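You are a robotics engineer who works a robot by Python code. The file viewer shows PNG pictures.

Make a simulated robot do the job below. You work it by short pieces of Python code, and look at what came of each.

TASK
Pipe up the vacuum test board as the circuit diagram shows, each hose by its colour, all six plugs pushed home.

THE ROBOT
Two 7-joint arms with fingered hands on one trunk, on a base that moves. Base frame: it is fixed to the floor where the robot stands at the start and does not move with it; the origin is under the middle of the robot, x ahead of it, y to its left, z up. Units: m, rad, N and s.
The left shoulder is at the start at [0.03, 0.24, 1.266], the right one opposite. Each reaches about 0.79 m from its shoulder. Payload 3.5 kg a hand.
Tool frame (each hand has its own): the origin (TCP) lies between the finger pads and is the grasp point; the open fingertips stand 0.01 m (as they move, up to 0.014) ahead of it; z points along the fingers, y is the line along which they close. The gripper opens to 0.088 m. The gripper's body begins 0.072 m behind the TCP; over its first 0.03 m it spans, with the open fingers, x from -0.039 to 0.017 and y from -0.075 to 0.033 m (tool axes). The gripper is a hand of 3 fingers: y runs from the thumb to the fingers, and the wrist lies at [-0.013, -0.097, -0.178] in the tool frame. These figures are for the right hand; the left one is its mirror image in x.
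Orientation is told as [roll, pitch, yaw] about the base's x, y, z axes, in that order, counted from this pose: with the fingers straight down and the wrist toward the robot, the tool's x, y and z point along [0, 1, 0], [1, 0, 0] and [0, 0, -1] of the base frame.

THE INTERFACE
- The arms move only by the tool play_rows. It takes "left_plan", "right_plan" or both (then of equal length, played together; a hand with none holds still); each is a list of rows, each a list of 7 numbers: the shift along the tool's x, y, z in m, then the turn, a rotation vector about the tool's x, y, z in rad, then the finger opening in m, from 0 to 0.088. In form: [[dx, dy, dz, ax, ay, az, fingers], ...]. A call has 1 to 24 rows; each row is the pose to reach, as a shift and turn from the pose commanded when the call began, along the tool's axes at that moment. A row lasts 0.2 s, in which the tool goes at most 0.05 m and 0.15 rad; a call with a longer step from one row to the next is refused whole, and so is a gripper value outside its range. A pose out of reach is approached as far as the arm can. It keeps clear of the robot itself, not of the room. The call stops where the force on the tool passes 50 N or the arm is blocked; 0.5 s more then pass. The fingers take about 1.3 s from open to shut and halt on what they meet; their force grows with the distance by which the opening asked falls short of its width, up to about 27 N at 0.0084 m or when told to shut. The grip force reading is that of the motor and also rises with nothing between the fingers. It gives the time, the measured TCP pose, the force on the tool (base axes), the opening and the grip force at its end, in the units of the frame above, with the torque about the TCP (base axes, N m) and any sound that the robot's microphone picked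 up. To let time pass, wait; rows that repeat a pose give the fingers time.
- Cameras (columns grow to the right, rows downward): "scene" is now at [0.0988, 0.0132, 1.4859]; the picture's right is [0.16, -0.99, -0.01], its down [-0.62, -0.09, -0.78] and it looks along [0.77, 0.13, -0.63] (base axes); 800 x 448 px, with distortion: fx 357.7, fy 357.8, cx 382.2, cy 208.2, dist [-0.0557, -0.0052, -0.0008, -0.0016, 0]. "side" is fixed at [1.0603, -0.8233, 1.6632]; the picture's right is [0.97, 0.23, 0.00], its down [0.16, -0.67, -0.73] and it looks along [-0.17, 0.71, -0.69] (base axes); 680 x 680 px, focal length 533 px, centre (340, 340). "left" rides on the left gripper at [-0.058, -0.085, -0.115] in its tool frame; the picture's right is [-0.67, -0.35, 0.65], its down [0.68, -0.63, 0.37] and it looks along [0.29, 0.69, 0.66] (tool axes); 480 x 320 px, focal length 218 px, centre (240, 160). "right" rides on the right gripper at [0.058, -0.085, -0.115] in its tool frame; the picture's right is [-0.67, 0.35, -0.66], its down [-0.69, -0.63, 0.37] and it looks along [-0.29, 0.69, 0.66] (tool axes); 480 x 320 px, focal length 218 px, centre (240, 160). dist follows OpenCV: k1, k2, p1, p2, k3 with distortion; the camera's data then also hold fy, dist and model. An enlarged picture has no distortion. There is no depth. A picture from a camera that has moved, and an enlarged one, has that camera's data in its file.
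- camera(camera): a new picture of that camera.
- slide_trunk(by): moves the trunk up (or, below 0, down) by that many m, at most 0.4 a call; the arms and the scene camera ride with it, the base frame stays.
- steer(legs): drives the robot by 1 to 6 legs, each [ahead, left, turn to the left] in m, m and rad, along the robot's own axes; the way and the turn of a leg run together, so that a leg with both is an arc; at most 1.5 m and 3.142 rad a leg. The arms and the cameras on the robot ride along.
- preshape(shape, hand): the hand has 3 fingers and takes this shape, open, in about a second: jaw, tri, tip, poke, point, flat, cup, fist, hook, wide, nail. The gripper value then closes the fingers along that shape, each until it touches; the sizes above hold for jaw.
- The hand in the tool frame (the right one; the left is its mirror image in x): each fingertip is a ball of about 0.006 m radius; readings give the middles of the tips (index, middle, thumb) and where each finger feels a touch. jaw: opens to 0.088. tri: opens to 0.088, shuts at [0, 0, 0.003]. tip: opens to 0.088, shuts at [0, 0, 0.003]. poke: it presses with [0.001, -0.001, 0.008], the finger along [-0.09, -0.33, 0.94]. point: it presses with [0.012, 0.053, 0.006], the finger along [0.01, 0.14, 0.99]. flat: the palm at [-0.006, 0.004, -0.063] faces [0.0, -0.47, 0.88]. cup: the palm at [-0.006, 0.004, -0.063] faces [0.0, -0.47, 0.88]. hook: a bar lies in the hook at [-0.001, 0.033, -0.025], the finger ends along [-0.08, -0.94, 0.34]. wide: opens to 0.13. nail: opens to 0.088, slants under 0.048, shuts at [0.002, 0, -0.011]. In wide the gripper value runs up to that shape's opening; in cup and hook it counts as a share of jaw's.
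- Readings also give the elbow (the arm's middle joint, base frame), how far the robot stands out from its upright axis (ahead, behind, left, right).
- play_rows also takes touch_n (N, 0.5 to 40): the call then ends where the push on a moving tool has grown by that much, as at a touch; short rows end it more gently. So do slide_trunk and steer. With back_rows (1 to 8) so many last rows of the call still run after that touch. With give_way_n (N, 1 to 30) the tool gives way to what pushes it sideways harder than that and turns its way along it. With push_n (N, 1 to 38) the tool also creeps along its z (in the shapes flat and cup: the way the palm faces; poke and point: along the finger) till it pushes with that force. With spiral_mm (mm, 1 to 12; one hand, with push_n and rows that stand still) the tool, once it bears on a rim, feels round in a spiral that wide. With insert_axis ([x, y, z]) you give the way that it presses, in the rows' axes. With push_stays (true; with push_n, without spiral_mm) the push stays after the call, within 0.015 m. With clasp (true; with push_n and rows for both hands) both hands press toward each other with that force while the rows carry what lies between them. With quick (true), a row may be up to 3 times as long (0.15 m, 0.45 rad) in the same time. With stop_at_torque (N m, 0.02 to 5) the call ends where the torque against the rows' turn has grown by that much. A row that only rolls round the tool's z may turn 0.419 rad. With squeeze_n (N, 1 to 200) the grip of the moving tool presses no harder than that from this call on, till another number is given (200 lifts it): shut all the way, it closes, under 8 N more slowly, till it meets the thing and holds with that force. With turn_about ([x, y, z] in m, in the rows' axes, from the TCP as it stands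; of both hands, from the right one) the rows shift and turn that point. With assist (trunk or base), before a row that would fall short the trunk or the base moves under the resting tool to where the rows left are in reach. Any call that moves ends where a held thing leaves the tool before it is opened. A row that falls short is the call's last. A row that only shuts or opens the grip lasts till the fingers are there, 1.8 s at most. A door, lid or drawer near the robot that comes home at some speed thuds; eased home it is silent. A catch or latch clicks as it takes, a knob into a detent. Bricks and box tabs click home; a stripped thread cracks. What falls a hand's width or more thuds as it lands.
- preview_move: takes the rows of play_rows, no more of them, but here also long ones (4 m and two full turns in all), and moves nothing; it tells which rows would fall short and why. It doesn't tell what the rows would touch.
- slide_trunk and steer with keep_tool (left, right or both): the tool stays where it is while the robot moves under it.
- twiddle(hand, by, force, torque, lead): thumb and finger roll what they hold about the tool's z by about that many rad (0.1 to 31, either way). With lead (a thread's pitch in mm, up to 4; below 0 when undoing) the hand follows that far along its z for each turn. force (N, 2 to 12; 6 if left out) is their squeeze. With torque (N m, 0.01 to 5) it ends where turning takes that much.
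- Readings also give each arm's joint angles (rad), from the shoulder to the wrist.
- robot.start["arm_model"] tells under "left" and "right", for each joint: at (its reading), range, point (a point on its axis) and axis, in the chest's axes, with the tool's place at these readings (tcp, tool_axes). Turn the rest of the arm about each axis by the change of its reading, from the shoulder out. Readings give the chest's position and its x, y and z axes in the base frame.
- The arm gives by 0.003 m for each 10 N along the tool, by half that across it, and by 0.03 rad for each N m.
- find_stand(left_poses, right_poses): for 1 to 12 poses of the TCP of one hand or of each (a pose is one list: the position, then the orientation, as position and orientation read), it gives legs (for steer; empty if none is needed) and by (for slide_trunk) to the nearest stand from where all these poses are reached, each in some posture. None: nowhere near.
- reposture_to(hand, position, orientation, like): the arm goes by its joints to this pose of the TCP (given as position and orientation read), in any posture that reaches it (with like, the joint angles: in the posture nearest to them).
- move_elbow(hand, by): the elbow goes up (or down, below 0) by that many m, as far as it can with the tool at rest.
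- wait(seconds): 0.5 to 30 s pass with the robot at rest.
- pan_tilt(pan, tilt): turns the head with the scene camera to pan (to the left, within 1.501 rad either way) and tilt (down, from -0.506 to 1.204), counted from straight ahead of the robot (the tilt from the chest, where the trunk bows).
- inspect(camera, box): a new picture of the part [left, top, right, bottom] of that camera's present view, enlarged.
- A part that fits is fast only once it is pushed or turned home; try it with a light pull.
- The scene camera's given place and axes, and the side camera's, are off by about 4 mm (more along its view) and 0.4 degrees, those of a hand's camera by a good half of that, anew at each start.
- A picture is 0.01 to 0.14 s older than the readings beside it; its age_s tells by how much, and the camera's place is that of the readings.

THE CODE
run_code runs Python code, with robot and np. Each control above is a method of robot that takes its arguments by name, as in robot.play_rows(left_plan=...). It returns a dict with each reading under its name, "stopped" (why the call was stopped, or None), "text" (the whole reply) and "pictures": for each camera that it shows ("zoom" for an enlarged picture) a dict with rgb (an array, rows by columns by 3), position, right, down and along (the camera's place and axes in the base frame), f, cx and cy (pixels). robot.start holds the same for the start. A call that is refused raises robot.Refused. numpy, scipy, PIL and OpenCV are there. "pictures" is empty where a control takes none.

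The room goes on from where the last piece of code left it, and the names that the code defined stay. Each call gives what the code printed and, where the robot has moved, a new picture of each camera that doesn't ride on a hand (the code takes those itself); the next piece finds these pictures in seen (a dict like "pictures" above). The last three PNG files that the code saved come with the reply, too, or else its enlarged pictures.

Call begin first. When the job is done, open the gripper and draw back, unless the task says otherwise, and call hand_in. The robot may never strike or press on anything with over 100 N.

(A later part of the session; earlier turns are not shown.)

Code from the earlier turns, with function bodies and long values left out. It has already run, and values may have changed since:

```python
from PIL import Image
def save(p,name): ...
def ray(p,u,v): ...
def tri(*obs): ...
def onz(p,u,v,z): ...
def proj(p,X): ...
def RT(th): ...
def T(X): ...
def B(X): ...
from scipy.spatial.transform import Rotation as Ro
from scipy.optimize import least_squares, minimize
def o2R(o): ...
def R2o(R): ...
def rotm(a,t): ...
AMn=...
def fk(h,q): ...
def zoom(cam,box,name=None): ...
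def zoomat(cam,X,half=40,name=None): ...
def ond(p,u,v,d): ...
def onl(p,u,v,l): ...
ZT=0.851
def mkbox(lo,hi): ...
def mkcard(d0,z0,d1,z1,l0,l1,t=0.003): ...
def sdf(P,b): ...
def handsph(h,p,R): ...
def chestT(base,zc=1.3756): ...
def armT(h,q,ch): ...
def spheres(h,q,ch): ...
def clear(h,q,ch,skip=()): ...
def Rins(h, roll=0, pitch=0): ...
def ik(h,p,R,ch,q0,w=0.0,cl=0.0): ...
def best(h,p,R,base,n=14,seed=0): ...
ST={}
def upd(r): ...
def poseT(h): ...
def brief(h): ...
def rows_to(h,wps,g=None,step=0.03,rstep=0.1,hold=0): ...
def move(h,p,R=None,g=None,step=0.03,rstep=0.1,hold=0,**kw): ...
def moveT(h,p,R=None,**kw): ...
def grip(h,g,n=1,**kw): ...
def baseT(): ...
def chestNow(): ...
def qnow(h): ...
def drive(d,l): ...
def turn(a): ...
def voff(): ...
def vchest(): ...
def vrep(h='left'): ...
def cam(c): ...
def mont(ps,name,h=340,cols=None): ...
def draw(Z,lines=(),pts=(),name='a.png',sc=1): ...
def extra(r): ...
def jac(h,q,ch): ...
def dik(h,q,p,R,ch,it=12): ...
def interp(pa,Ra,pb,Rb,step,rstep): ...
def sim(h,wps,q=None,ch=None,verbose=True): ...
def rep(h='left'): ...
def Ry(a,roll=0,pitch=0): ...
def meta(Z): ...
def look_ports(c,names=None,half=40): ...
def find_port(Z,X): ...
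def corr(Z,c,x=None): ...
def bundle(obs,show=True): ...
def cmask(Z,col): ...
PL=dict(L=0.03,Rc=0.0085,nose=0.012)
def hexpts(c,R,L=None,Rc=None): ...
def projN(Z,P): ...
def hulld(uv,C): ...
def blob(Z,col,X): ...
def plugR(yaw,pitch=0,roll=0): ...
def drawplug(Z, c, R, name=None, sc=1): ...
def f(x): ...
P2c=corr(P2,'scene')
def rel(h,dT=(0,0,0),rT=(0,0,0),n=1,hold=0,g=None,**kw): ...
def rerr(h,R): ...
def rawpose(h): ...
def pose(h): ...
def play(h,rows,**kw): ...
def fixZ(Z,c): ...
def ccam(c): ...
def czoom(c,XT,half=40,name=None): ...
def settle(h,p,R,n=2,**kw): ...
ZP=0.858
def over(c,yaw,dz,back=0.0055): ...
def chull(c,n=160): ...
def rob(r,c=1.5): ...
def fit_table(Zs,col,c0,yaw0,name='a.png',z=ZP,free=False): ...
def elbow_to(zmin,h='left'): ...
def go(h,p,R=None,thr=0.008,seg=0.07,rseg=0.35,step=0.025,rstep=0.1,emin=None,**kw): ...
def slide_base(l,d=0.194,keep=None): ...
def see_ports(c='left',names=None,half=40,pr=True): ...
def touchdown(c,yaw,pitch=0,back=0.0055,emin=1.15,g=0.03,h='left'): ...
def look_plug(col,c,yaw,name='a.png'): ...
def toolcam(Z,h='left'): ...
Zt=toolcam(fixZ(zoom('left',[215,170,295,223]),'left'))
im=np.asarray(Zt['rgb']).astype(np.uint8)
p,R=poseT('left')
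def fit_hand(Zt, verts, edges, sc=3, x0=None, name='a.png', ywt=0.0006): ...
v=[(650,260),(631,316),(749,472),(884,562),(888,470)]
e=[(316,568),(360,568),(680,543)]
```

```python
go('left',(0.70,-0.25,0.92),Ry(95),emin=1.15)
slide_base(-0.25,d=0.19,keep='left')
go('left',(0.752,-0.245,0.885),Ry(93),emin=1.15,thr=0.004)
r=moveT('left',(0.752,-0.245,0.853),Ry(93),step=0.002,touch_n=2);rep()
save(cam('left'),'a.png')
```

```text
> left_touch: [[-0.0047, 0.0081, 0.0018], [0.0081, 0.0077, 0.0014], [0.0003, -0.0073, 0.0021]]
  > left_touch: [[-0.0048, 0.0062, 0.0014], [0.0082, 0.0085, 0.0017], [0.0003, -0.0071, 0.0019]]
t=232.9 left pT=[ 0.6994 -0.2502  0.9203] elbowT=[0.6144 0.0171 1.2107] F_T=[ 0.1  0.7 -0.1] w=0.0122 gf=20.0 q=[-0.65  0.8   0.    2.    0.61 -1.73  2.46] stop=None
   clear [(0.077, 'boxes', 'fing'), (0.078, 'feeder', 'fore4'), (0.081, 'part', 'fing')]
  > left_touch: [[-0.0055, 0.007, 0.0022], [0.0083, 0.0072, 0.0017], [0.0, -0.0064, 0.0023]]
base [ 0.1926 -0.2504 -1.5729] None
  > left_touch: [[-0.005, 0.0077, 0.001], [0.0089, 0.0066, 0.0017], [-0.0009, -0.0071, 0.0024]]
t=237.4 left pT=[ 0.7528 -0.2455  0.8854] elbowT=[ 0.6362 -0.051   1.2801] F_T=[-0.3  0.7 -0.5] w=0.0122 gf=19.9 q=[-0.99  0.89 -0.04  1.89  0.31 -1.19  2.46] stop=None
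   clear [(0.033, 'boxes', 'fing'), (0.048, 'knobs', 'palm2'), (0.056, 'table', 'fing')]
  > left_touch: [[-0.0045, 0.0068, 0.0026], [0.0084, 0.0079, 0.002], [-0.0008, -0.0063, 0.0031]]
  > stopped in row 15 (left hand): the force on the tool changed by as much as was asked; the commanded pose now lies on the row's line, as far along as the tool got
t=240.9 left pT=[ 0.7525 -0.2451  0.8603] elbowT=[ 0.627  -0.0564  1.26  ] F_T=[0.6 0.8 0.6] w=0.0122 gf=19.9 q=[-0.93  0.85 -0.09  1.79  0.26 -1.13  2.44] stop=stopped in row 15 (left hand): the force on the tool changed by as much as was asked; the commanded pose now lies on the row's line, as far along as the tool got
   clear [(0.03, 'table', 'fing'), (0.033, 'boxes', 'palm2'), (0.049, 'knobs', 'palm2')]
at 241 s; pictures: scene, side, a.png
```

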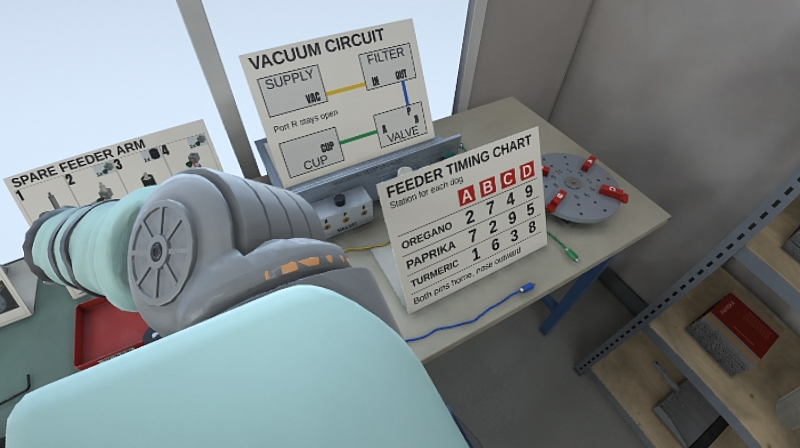

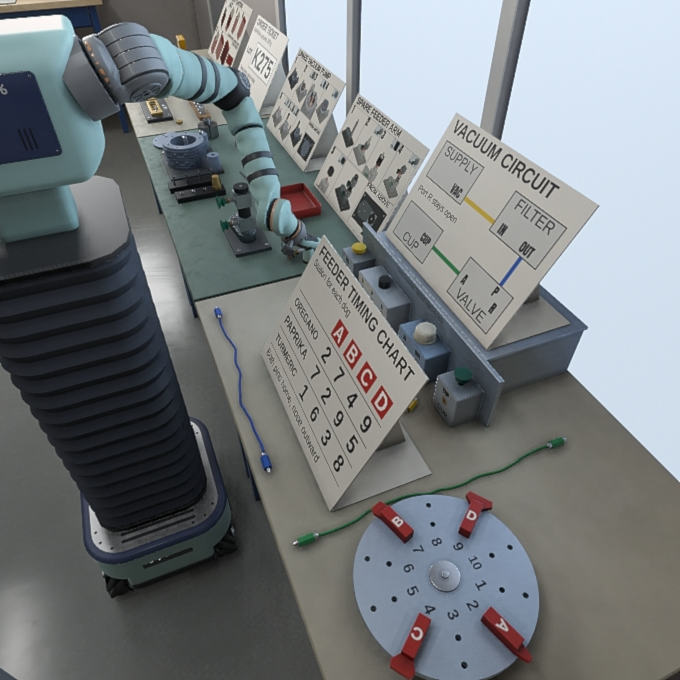

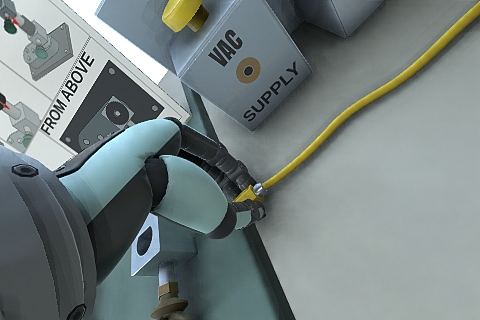

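```python
moveT('left',(0.748,-0.26,0.8635),Ry(93));r=moveT('left',(0.748,-0.26,0.856),Ry(93),step=0.0015,touch_n=2)
rel('left',(0,0,0.0012));grip('left',0.028,n=2)
go('left',(0.745,-0.26,0.92),Ry(93));save(cam('left'),'a.png')
go('left',(0.64,-0.33,1.0),Ry(50),emin=1.17)
go('left',(0.56,-0.45,1.15),Ry(20),emin=1.2)
G=corr(zoom('side',[280,470,420,610],'b.png'),'side')
print(T(onz(G,(293-280)*680/140,(544-470)*680/140,ZP)),T(onz(G,(317-280)*680/140,(536-470)*680/140,ZP)))
for base in [(0.19,-0.7,-np.pi/2),(0.19,-0.8,-np.pi/2),(0.17,-0.8,-np.pi/4),(0.17,-0.9,0),(0.12,-0.8,-0.3)]:
    rs=best('left',np.array([0.485,-0.903,0.861]),Ry(180),base,n=10)
    print(base,[(round(c,3),q.round(2).tolist()) for c,q in rs[:4]])
```

```text
> left_touch: [[-0.0051, 0.0068, 0.0017], [0.0083, 0.0082, 0.0021], [-0.0001, -0.0075, 0.0014]]
  > left_touch: [[-0.0047, 0.0071, 0.0017], [0.0086, 0.0081, 0.0021], [-0.0004, -0.0072, 0.0019]]
  > stopped in row 5 (left hand): the force on the tool changed by as much as was asked; the commanded pose now lies on the row's line, as far along as the tool got
  > left_touch: [[-0.0051, 0.0071, 0.0026], [0.0089, 0.0081, 0.0024], [-0.0003, -0.0071, 0.0021]]
t=245.8 left pT=[ 0.7447 -0.26    0.9196] elbowT=[ 0.6342 -0.0425  1.2914] F_T=[-0.5 -0.3  1.1] w=0.0282 gf=0.1 q=[-1.04  0.9   0.04  2.02  0.41 -1.3   2.44] stop=None
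   clear [(0.034, 'boxes', 'fing'), (0.046, 'knobs', 'fing'), (0.08, 'board', 'fing')]
!! not moving: predicted (0.076, 'knobs', 'fing') 0.0183 at [ 0.6749 -0.3067  0.9732]
t=246.7 left pT=[ 0.7099 -0.2846  0.9465] elbowT=[ 0.6442 -0.0436  1.315 ] F_T=[ 0.2 -0.2  0.3] w=0.0282 gf=0.1 q=[-1.11  0.97  0.01  2.18  0.29 -1.27  2.37] stop=None
   clear [(0.069, 'knobs', 'fing'), (0.071, 'boxes', 'fing'), (0.114, 'board', 'fing')]
!! not moving: predicted (0.076, 'knobs', 'fing') 0.0059 at [ 0.6799 -0.3177  0.9872]
t=246.7 left pT=[ 0.7099 -0.2846  0.9465] elbowT=[ 0.6442 -0.0436  1.315 ] F_T=[ 0.2 -0.2  0.3] w=0.0282 gf=0.1 q=[-1.11  0.97  0.01  2.18  0.29 -1.27  2.37] stop=None
   clear [(0.069, 'knobs', 'fing'), (0.071, 'boxes', 'fing'), (0.114, 'board', 'fing')]
[ 0.4626 -0.9026  0.858 ] [ 0.502  -0.9048  0.858 ]
(0.19, -0.7, -1.5707963267948966) [(np.float64(0.079), [0.04, -0.35, 0.54, 1.63, 0.57, -2.79, -2.5]), (np.float64(0.039), [0.5, 0.94, -1.31, 1.65, -2.26, 1.69, 0.26]), (np.float64(0.038), [0.49, 0.94, -1.3, 1.65, -2.28, 1.7, 0.25]), (np.float64(0.032), [0.41, 0.92, -1.18, 1.65, -2.39, 1.81, 0.18])]
(0.19, -0.8, -1.5707963267948966) [(np.float64(0.079), [-0.33, -0.35, 0.35, 1.88, 0.64, -2.73, -2.56]), (np.float64(0.03), [0.26, 1.04, -1.28, 1.91, -2.43, 1.62, 0.42]), (np.float64(0.021), [0.19, 1.02, -1.18, 1.91, -2.5, 1.7, 0.36]), (np.float64(0.02), [-0.29, 0.58, -0.44, 1.89, 2.81, 2.53, -0.52])]
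(0.17, -0.8, -0.7853981633974483) [(np.float64(0.079), [1.01, 0.37, -1.8, 1.3, -2.23, 1.78, -0.11]), (np.float64(0.079), [0.91, 0.38, -1.64, 1.3, -2.44, 1.94, -0.21]), (np.float64(0.079), [0.15, -0.35, -0.04, 1.27, 1.36, 2.6, -1.72]), (np.float64(0.079), [0.15, -0.35, -0.04, 1.27, 1.36, 2.6, -1.72])]
(0.17, -0.9, 0) [(np.float64(0.079), [0.39, -0.35, -0.7, 0.87, 1.85, 2.37, -1.6]), (np.float64(0.079), [1.17, -0.22, -2.07, 0.88, -2.24, 1.78, -0.61]), (np.float64(0.079), [1.05, -0.17, -1.87, 0.88, -2.57, 1.95, -0.72]), (np.float64(0.079), [1.12, -0.19, -1.99, 0.88, -2.37, 1.84, -0.65])]
(0.12, -0.8, -0.3) []
at 247 s; pictures: scene, side, a.png, b.png
```

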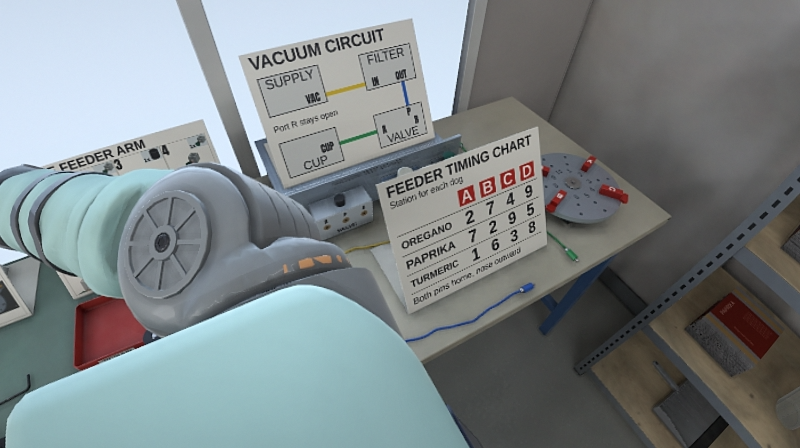

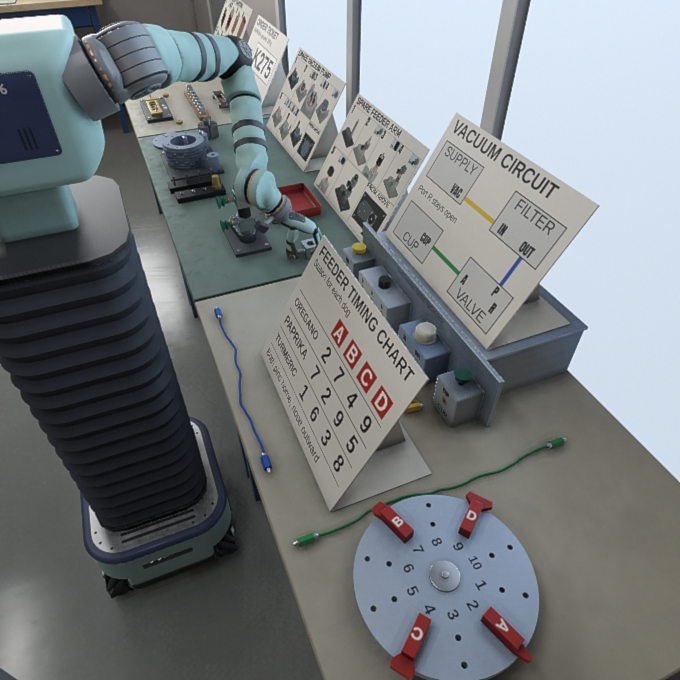

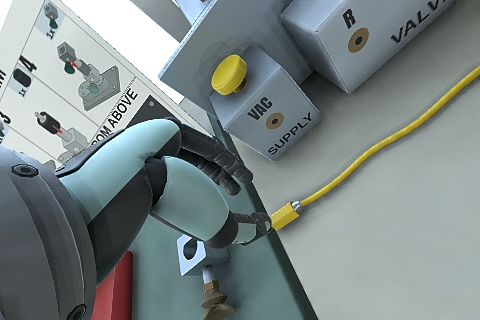

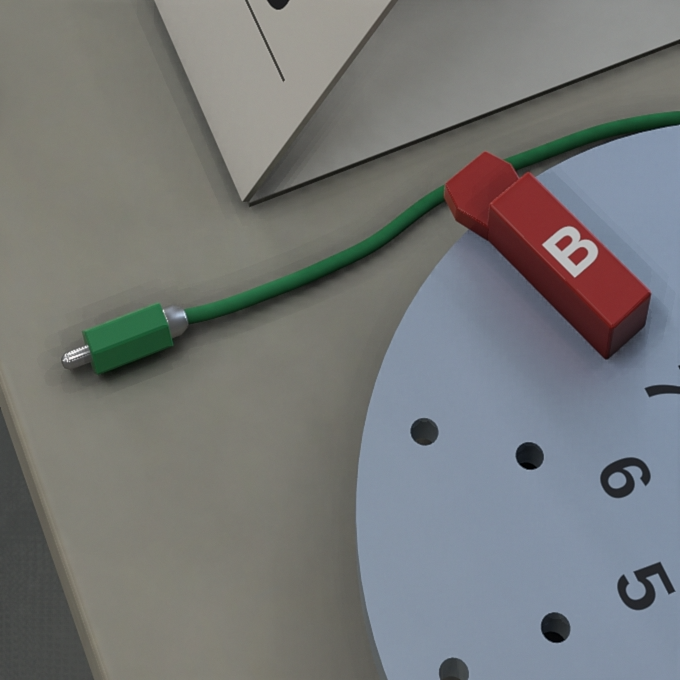

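```python
def dik(h,q,p,R,ch,it=25):
    q=q.copy();rg=AMn[h]['rg']
    for i in range(it):
        pp,RR,J=jac(h,q,ch);e=np.r_[p-pp,Ro.from_matrix(R@RR.T).as_rotvec()*0.3];J=J*np.array([1,1,1,.3,.3,.3])[:,None]
        if np.linalg.norm(e)<2e-4: break
        dq=J.T@np.linalg.solve(J@J.T+1e-5*np.eye(6),e)
        mar=np.where(dq<0,q-rg[:,0],rg[:,1]-q);W=np.clip((mar-0.03)/0.3,0.0005,1)
        dq=W*(J.T@np.linalg.solve((J*W)@J.T+1e-6*np.eye(6),e));n=np.abs(dq).max()
        q=np.clip(q+dq*min(1,0.3/(n+1e-9)),rg[:,0]+.01,rg[:,1]-.01)
    return q,np.linalg.norm(e)
def extra(r):
    known=('time','left_','right_','trunk travel','robot x','stands out','chest ','head pan','left joints allow','right joints allow')
    for ln in r['text'].split('\n'):
        if not ln.startswith(known): print('  >',ln)
def touches(): print('   tips',ST['left_fingertips'],'touch',ST.get('left_touch'))
go('left',(0.66,-0.37,1.0),Ry(45)) and go('left',(0.50,-0.47,1.08),Ry(10)) and go('left',(0.46,-0.56,1.1),Ry(0))
```

```text
t=248.8 left pT=[ 0.6604 -0.3707  0.9987] elbowT=[ 0.6951 -0.1006  1.3695] F_T=[-0.3 -0.2  1.2] w=0.0282 gf=0.1 q=[-1.17  1.29  0.08  2.38  0.23 -1.08  2.13] stop=None
   clear [(0.072, 'chart', 'palm2'), (0.138, 'knobs', 'fing'), (0.146, 'boxes', 'fing')]
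!! not moving: predicted (0.034, 'chart', 'fing') 0.007 at [ 0.6069 -0.4038  1.0258]
t=248.8 left pT=[ 0.6604 -0.3707  0.9987] elbowT=[ 0.6951 -0.1006  1.3695] F_T=[-0.3 -0.2  1.2] w=0.0282 gf=0.1 q=[-1.17  1.29  0.08  2.38  0.23 -1.08  2.13] stop=None
   clear [(0.072, 'chart', 'palm2'), (0.138, 'knobs', 'fing'), (0.146, 'boxes', 'fing')]
at 249 s; pictures: scene, side
```

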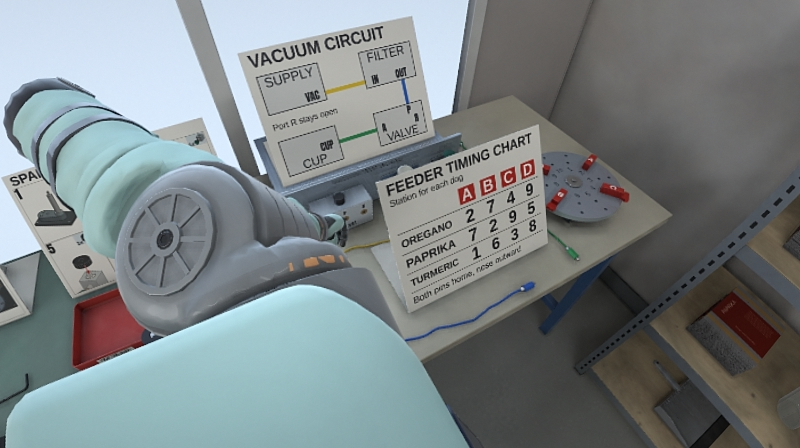

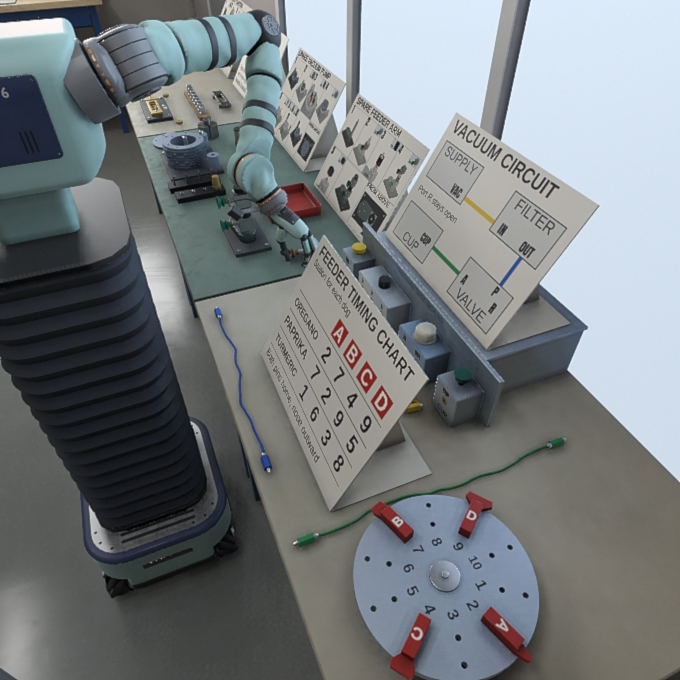

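```python
def drive_clear(l,d=None,h='left'):
    c,Rc=chestNow();b=baseT();d=b[0] if d is None else d;q=qnow(h)
    return min(clear(h,q,(c+np.array([d-b[0],l-b[1],0])*s,Rc))[0] for s in np.linspace(0,1,15))
w=drive_clear(-0.58);print(w,ST['stands out'])
if w[0]>0.03:
    slide_base(-0.58,d=0.19);rep()
    go('left',(0.50,-0.93,1.05),Ry(25))
    A=ccam('left');save(A,'a.png');A2=czoom('left',(0.62,-0.91,0.87),80,'b.png')
    upd(robot.pan_tilt(pan=0.9,tilt=0.95));czoom('scene',(0.62,-0.91,0.87),80,'c.png')
```

```text
(-0.022, 'prop', 'thumb') [0.302, 0.257, 0.58, 0.472]
at 249 s; pictures: none, as the robot has not moved
```

```python
slide_base(-0.1,d=0.19,keep='left');rep()
ok=go('left',(0.54,-0.40,1.02),Ry(20),emin=1.17) and go('left',(0.46,-0.48,1.05),Ry(0))
w=drive_clear(-0.56);print(w,ST['stands out'])
```

```text
base [ 0.1886 -0.0978 -1.5719] None
t=252.2 left pT=[ 0.6616 -0.3705  0.9993] elbowT=[ 0.7135 -0.0546  1.289 ] F_T=[ 0.2 -0.1 -0.1] w=0.0282 gf=0.0 q=[-0.45  1.28 -0.17  2.17  0.7  -1.36  1.96] stop=None
   clear [(0.071, 'chart', 'palm2'), (0.139, 'knobs', 'fing'), (0.147, 'boxes', 'fing')]
t=254.5 left pT=[ 0.5401 -0.4009  1.0201] elbowT=[ 0.7067 -0.0968  1.254 ] F_T=[-0.8 -0.3 -0.1] w=0.0282 gf=0.1 q=[-0.2   1.21 -0.39  2.35  0.68 -1.43  1.73] stop=None
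   clear [(0.079, 'chart', 'fing'), (0.114, 'prop', 'fing'), (0.174, 'feeder', 'fore2')]
t=257.3 left pT=[ 0.4602 -0.48    1.0501] elbowT=[ 0.6817 -0.1865  1.2282] F_T=[ 0.4 -0.  -0.6] w=0.0282 gf=0.1 q=[ 0.21  1.08 -0.56  2.24  0.91 -1.47  1.4 ] stop=None
   clear [(0.131, 'prop', 'fing'), (0.162, 'chart', 'fing'), (0.175, 'feeder', 'fore0')]
(0.052, 'chart', 'fore0') [0.432, 0.256, 0.571, 0.472]
at 257 s; pictures: scene, side
```

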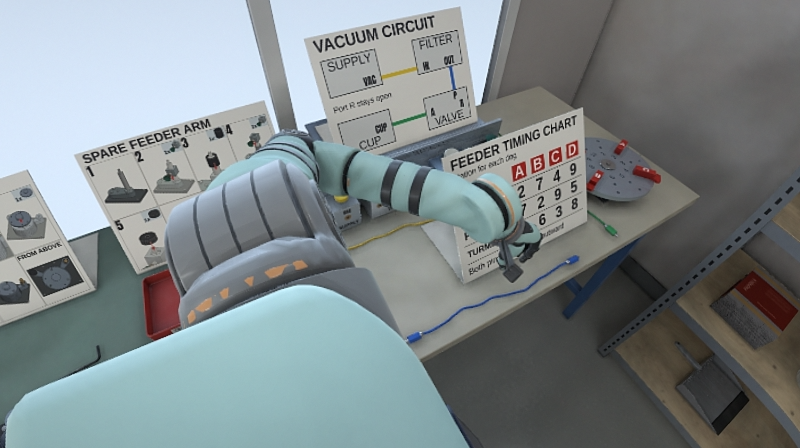

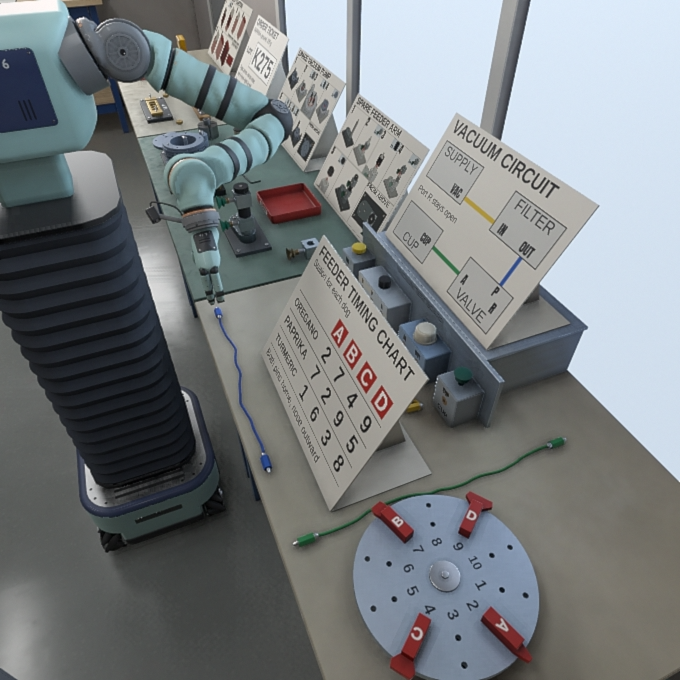

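```python
slide_base(-0.1,d=0.06,keep='left');rep()
upd(robot.move_elbow(hand='left',by=-0.07));rep()
w=drive_clear(-0.55);print(w,ST['stands out'])
if w[0]>0.04:
    slide_base(-0.55,d=0.06);rep()
    go('left',(0.52,-0.93,1.03),Ry(30),thr=0.03)
    A=ccam('left');save(A,'a.png');A2=czoom('left',(0.62,-0.91,0.87),80,'b.png')
    upd(robot.pan_tilt(pan=0.9,tilt=0.9));A3=czoom('scene',(0.62,-0.91,0.87),80,'c.png')
```

```text
base [ 0.0565 -0.1054 -1.5749] None
t=260.4 left pT=[ 0.4605 -0.4797  1.0503] elbowT=[ 0.5931 -0.1339  1.3092] F_T=[-0.2 -0.7  0.4] w=0.0282 gf=0.0 q=[-0.02  1.4  -0.37  2.06  1.01 -0.92  1.04] stop=None
   clear [(0.132, 'prop', 'fing'), (0.163, 'chart', 'fing'), (0.221, 'table', 'fing')]
t=261.4 left pT=[ 0.4605 -0.4797  1.0503] elbowT=[ 0.5711 -0.1112  1.2357] F_T=[ 0.8 -0.3 -0.3] w=0.0282 gf=0.1 q=[-0.13  1.12 -0.09  2.05  1.1  -1.18  0.84] stop=None
   clear [(0.131, 'prop', 'fing'), (0.162, 'chart', 'fing'), (0.163, 'feeder', 'fore0')]
(0.109, 'chart', 'fore0') [0.429, 0.256, 0.587, 0.471]
base [ 0.0638 -0.5515 -1.5719] None
t=264.0 left pT=[ 0.4651 -0.934   1.0488] elbowT=[ 0.5749 -0.5614  1.2389] F_T=[-0.1 -0.4 -0.3] w=0.0282 gf=0.0 q=[-0.13  1.12 -0.09  2.06  1.1  -1.18  0.84] stop=None
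   clear [(0.108, 'chart', 'fore0'), (0.14, 'prop', 'fore0'), (0.171, 'disc', 'fing')]
t=266.4 left pT=[ 0.5204 -0.9302  1.0308] elbowT=[ 0.5527 -0.5657  1.2012] F_T=[-0.4 -0.2  0.3] w=0.0282 gf=0.2 q=[-0.11  0.99 -0.06  1.97  0.89 -1.46  1.35] stop=None
   clear [(0.101, 'chart', 'fore0'), (0.11, 'prop', 'fore0'), (0.145, 'disc', 'fing')]
at 267 s; pictures: scene, side, a.png, b.png, c.png
```

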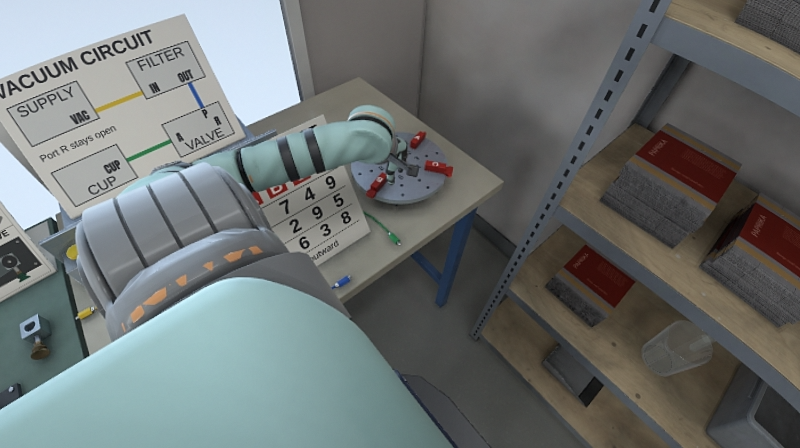

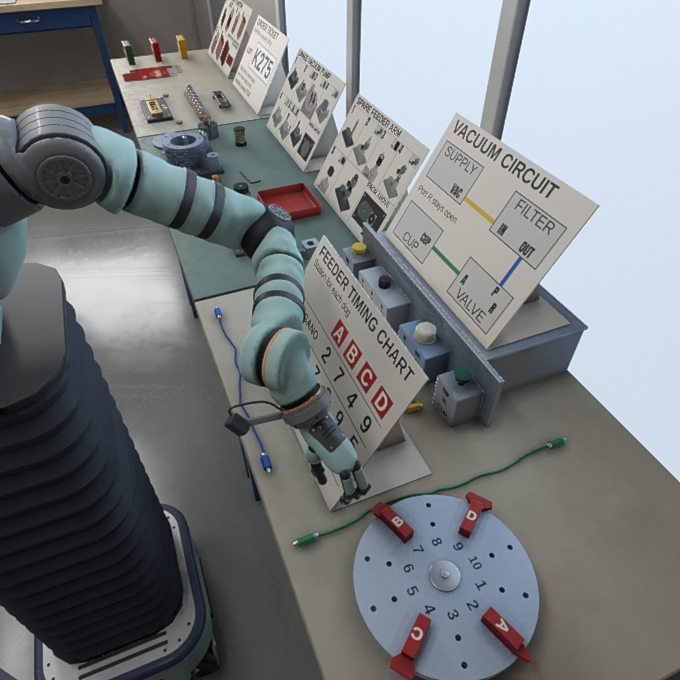

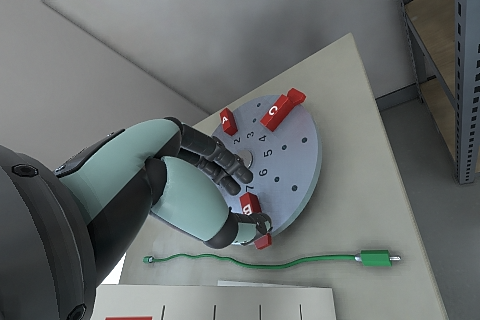

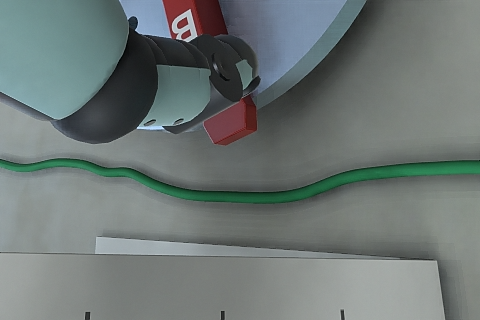

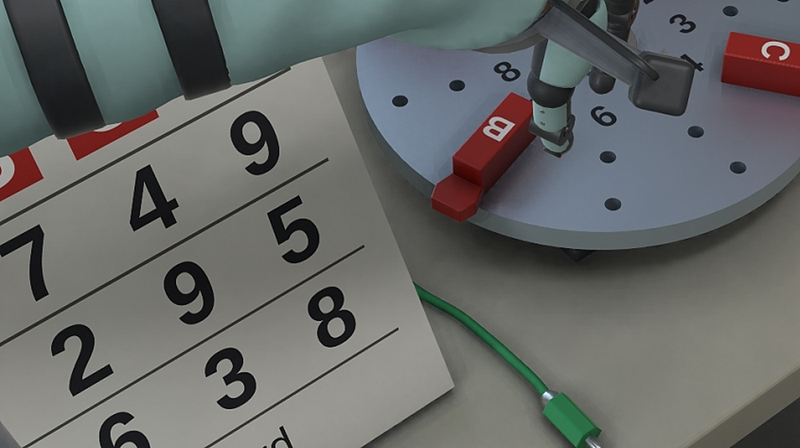

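```python
X,e=tri((A2,232,140),(A3,455,215));print('dog nose',T(X),e)
print('hose',[T(onz(A,*u,0.854)).round(3) for u in[(340,258),(300,261),(265,267),(230,260),(180,255),(150,259)]])
Z=czoom('left',(0.482,-0.904,ZP),45);c,yaw=fit_table([Z],'green',(0.482,-0.904),177,'a.png')
go('left',(0.48,-0.90,0.93),Ry(0),thr=0.015,emin=1.15)
Z=czoom('left',c,45);c,yaw=fit_table([Z],'green',c,yaw,'b.png')
R=touchdown(c,yaw-180,back=0.002,emin=1.12)
c2,y2=look_plug('green',c,yaw,'c.png')
```

```text
dog nose [ 0.5886 -0.9114  0.9135] [0.0031, 0.0031]
hose [array([ 0.523, -0.903,  0.854]), array([ 0.575, -0.9  ,  0.854]), array([ 0.632, -0.892,  0.854]), array([ 0.704, -0.902,  0.854]), array([ 0.85 , -0.912,  0.854]), array([ 0.972, -0.905,  0.854])]
plug green [ 0.4844 -0.9025] yaw 179.7 roll,dz,pitch [-0.2206 -0.      0.0008] med 0.24
t=270.2 left pT=[ 0.4802 -0.901   0.9293] elbowT=[ 0.5525 -0.5406  1.2053] F_T=[-0.5 -0.1  0.1] w=0.0282 gf=0.0 q=[-0.19  1.01 -0.28  1.8   0.82 -0.8   0.68] stop=None
   clear [(0.048, 'disc', 'fing'), (0.064, 'prop', 'wrist'), (0.094, 'chart', 'thumb')]
plug green [ 0.4839 -0.9043] yaw 179.9 roll,dz,pitch [-0.0414 -0.      0.0004] med 0.21
t=271.7 left pT=[ 0.4814 -0.9047  0.8882] elbowT=[ 0.5372 -0.548   1.1832] F_T=[-0.2 -0.2 -0.1] w=0.0291 gf=0.1 q=[-0.15  0.93 -0.34  1.66  0.76 -0.7   0.61] stop=None
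   clear [(0.016, 'disc', 'fing'), (0.048, 'prop', 'wrist'), (0.057, 'table', 'fing')]
  > stopped in row 9 (left hand): the force on the tool changed by as much as was asked; the commanded pose now lies on the row's line, as far along as the tool got
t=274.6 left pT=[ 0.4826 -0.9043  0.8598] elbowT=[ 0.5299 -0.5541  1.1708] F_T=[-0.1  0.6  0.6] w=0.0299 gf=0.0 q=[-0.12  0.88 -0.38  1.56  0.73 -0.64  0.55] stop=stopped in row 9 (left hand): the force on the tool changed by as much as was asked; the commanded pose now lies on the row's line, as far along as the tool got
   clear [(0.012, 'disc', 'fing'), (0.03, 'table', 'fing'), (0.046, 'prop', 'wrist')]
[[-0.005, 0.0212, 0.0035], [0.0086, 0.0208, 0.0028], [0.0004, -0.0218, 0.0022]]
plug green [ 0.4839 -0.9034] yaw 179.6 roll,dz,pitch [ 0.0449 -0.      0.    ] med 0.38
table 0.85 plug centre in tool [ 0.0014 -0.0008  0.0028]
at 275 s; pictures: scene, side, a.png, b.png, c.png
```

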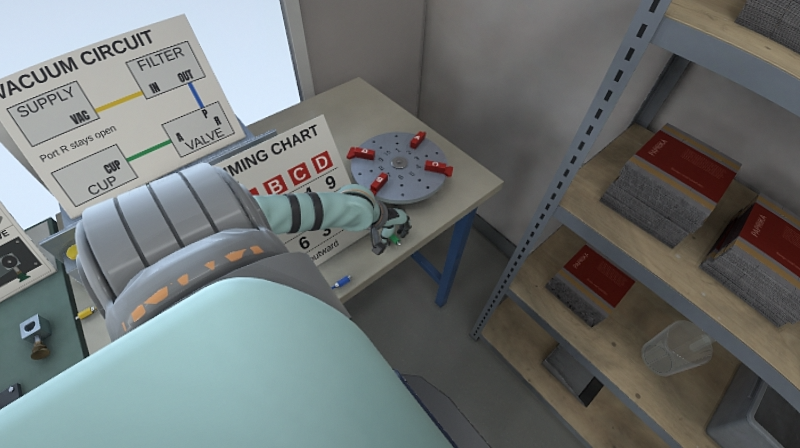

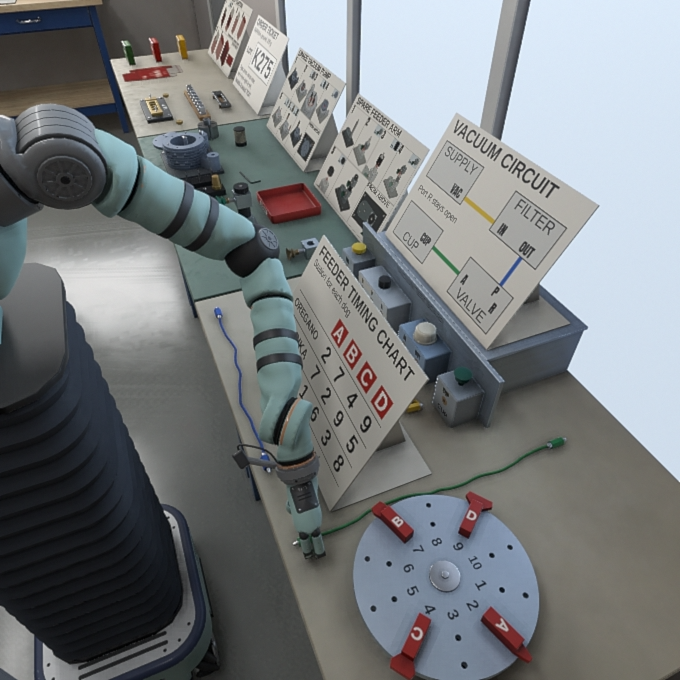

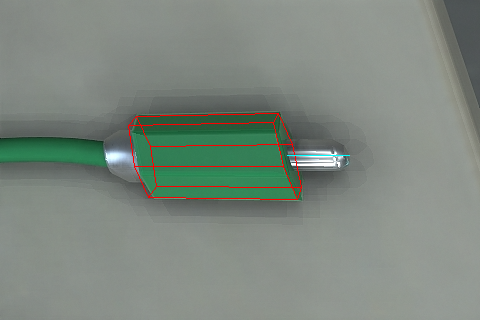

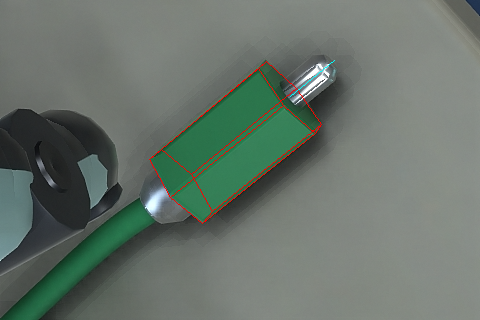

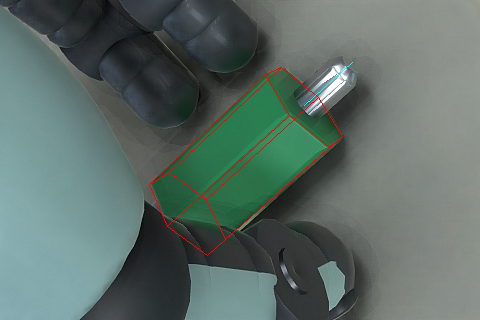

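```python
def extra(r):
    known=('time','left_','right_','trunk travel','robot x','stands out','chest ','head pan','left joints allow','right joints allow')
    for ln in r['text'].split('\n'):
        if not ln.startswith(known): print('  >',ln[:260])
def close_on():
    grip('left',0.022,n=1);rel('left',(0,0,-0.0005))
    grip('left',0.0,n=3,squeeze_n=12);rel('left',(0,0,0.006),n=2);grip('left',0.0,n=2,squeeze_n=20);touches();print('   w',ST['left_gripper_width'],ST['left_grip_force'])
close_on()
go('left',(0.482,-0.899,0.89),Ry(0),step=0.01,thr=0.005)
go('left',(0.482,-0.897,0.96),Ry(0),step=0.012)
touches();save(cam('left'),'a.png');zoom('side',[280,400,580,620],'b.png');czoom('scene',(0.58,-0.9,0.92),80,'c.png');
```

```text
tips [[-0.0053, 0.0097, 0.0025], [0.0093, 0.0114, 0.0023], [0.0003, -0.0106, 0.0015]] touch [[-0.0052, 0.0059, 0.0015], [0.0086, 0.0082, 0.0018], [0.0003, -0.0071, 0.0035]]
   w 0.0117 19.8
t=279.7 left pT=[ 0.4821 -0.8995  0.8901] elbowT=[ 0.5395 -0.5462  1.1824] F_T=[-0.4  0.3  0.2] w=0.0111 gf=20.0 q=[-0.17  0.94 -0.33  1.68  0.76 -0.7   0.61] stop=None
   clear [(0.016, 'disc', 'fing'), (0.048, 'prop', 'wrist'), (0.059, 'table', 'fing')]
t=281.3 left pT=[ 0.4815 -0.8971  0.9596] elbowT=[ 0.5627 -0.536   1.2235] F_T=[-1.6  0.8  0.3] w=0.0111 gf=20.1 q=[-0.23  1.08 -0.23  1.91  0.87 -0.87  0.74] stop=None
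   clear [(0.078, 'disc', 'fing'), (0.082, 'prop', 'flange'), (0.103, 'chart', 'fore0')]
   tips [[-0.0061, 0.0104, 0.0028], [0.0085, 0.0105, 0.0027], [0.0003, -0.0106, 0.0015]] touch [[-0.0063, 0.0067, 0.0025], [0.0088, 0.0075, 0.0021], [0.0002, -0.0069, 0.0019]]
at 281 s; pictures: scene, side, a.png, b.png, c.png
```

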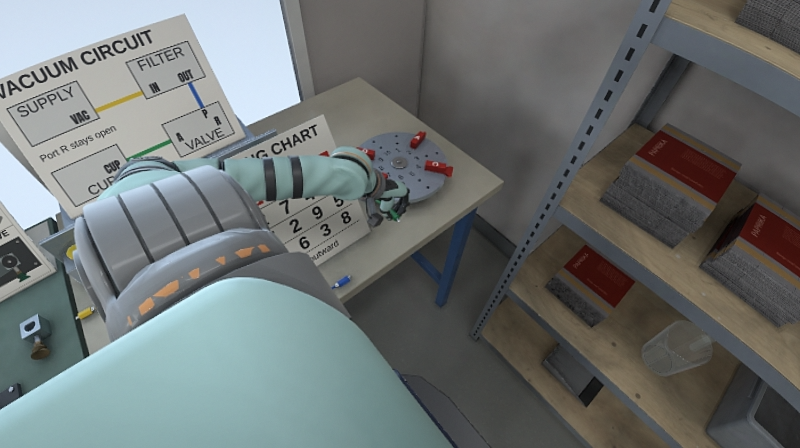

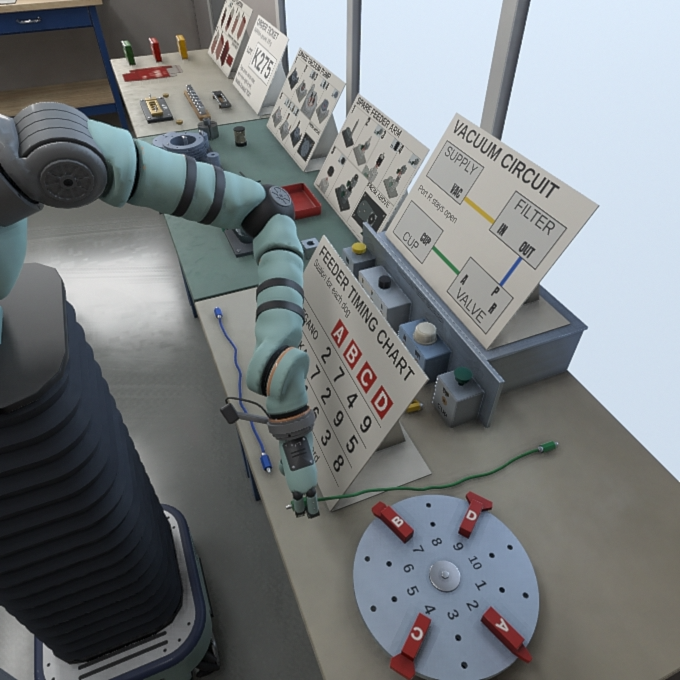

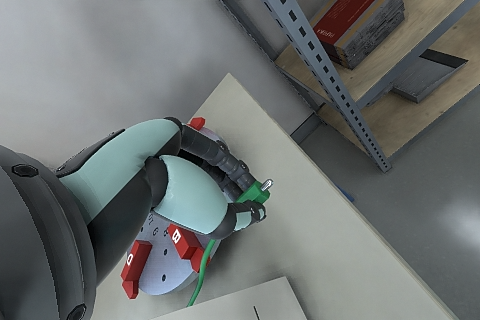

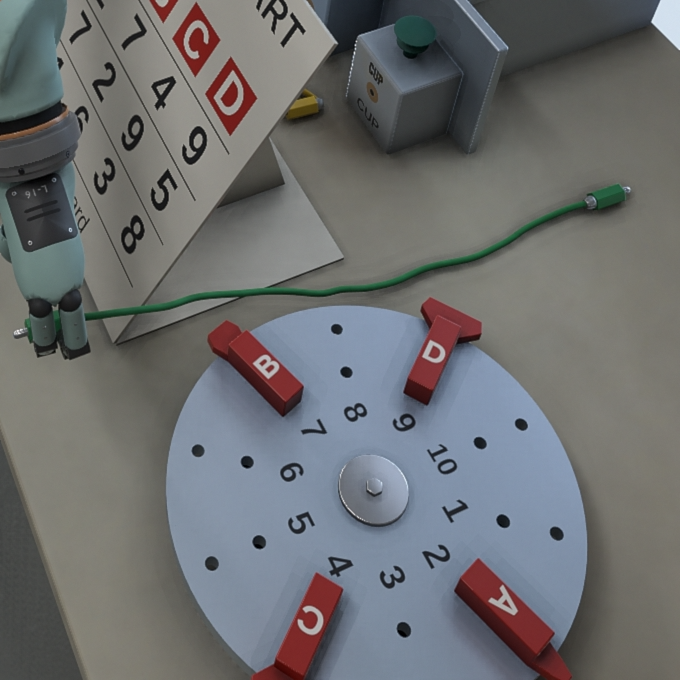

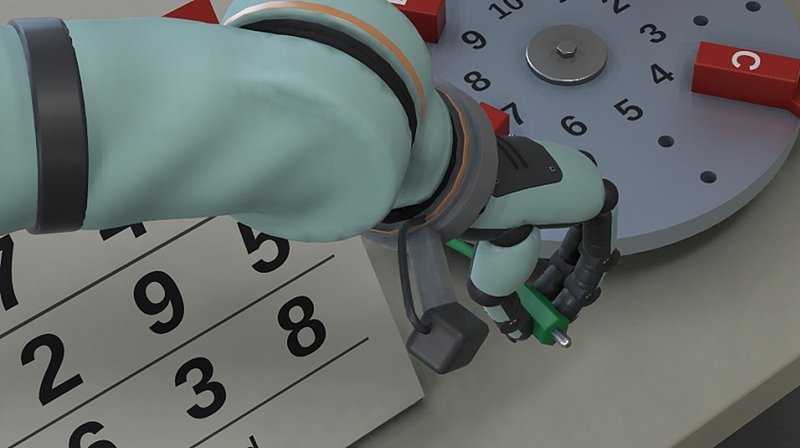

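```python
go('left',(0.47,-0.905,1.10),Ry(0),step=0.015)
save(cam('side'),'a.png')
go('left',(0.45,-0.91,1.24),Ry(0),step=0.015);touches()
upd(robot.wait(seconds=1.0));save(cam('left'),'b.png')
```

```text
t=285.0 left pT=[ 0.4701 -0.9048  1.1003] elbowT=[ 0.6015 -0.5495  1.3199] F_T=[-0.3 -0.1  0. ] w=0.0115 gf=20.3 q=[-0.26  1.4   0.    2.18  1.2  -1.08  0.97] stop=None
   clear [(0.161, 'chart', 'fore0'), (0.165, 'prop', 'thumb'), (0.217, 'disc', 'fing')]
t=288.9 left pT=[ 0.4507 -0.9098  1.2401] elbowT=[ 0.6036 -0.5618  1.4073] F_T=[ 0.1 -0.8  0. ] w=0.0115 gf=20.4 q=[-0.34  1.64  0.43  2.24  1.66 -1.27  1.04] stop=None
   clear [(0.242, 'chart', 'fore0'), (0.281, 'prop', 'thumb'), (0.361, 'disc', 'fing')]
   tips [[-0.0061, 0.0104, 0.0028], [0.0085, 0.0105, 0.0027], [-0.0014, -0.0098, 0.0011]] touch [[-0.0066, 0.0073, 0.001], [0.0078, 0.007, 0.002], [-0.0009, -0.0069, 0.0025]]
at 290 s; pictures: scene, side, a.png, b.png
```

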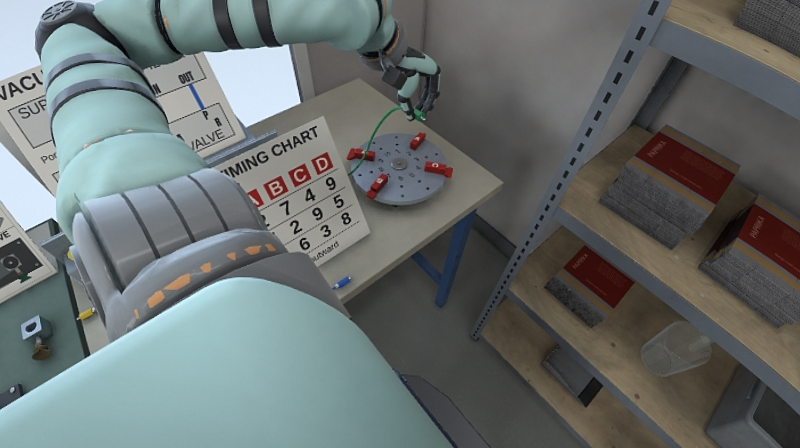

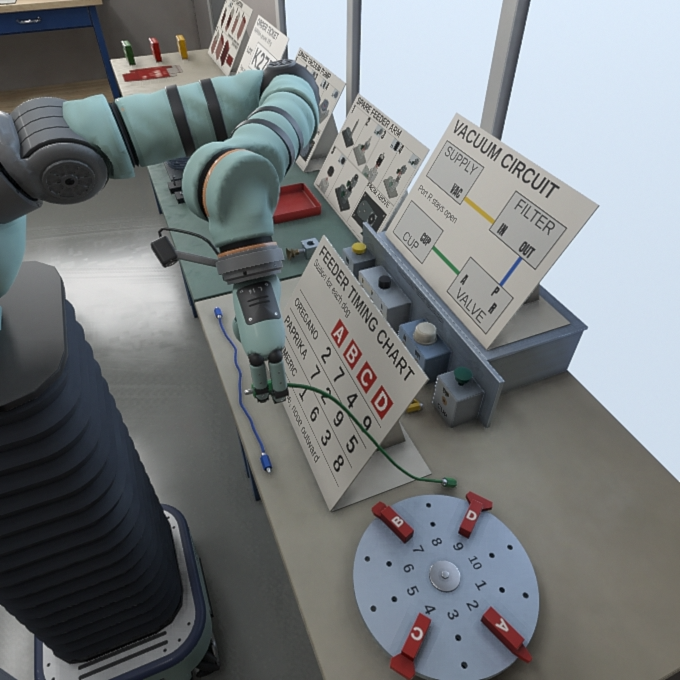

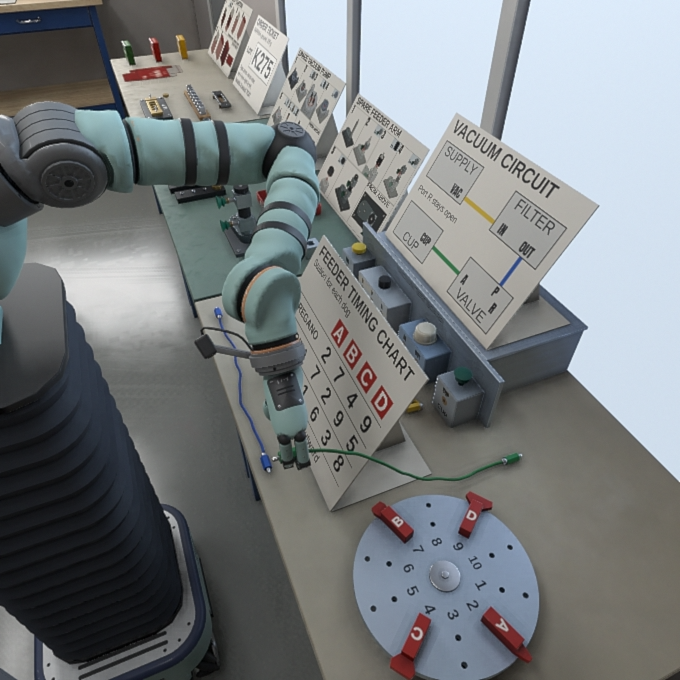

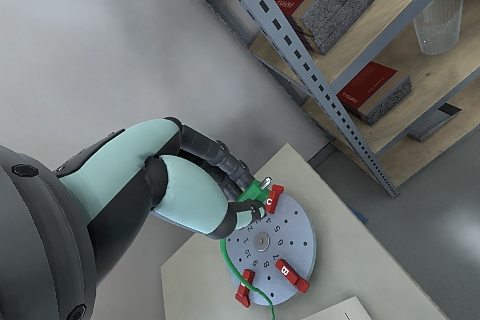

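```python
go('left',(0.47,-0.893,1.27),Ry(0),step=0.012)
go('left',(0.47,-0.893,1.34),Ry(0),step=0.01);upd(robot.wait(seconds=1.0))
zoom('side',[240,300,500,560],'a.png');czoom('scene',(0.62,-0.9,0.95),100,'b.png');touches()
```

```text
t=291.1 left pT=[ 0.4701 -0.8928  1.2698] elbowT=[ 0.6035 -0.545   1.3851] F_T=[-0.5 -0.1 -0.4] w=0.0116 gf=20.1 q=[-0.41  1.55  0.66  2.23  1.82 -1.45  0.99] stop=None
   clear [(0.223, 'chart', 'fore0'), (0.275, 'prop', 'fore0'), (0.389, 'disc', 'fing')]
t=293.7 left pT=[ 0.4699 -0.8933  1.3401] elbowT=[ 0.6013 -0.5567  1.4194] F_T=[-0.6  0.5 -0.5] w=0.0116 gf=20.0 q=[-0.38  1.66  0.83  2.13  2.05 -1.61  1.03] stop=None
   clear [(0.256, 'chart', 'fore0'), (0.309, 'prop', 'fore0'), (0.41, 'diag', 'fore0')]
   tips [[-0.0061, 0.0104, 0.0028], [0.0085, 0.0105, 0.0027], [-0.0014, -0.0098, 0.0011]] touch [[-0.0057, 0.0072, 0.0021], [0.0086, 0.0069, 0.0022], [-0.0012, -0.0068, 0.0018]]
at 296 s; pictures: scene, side, a.png, b.png
```

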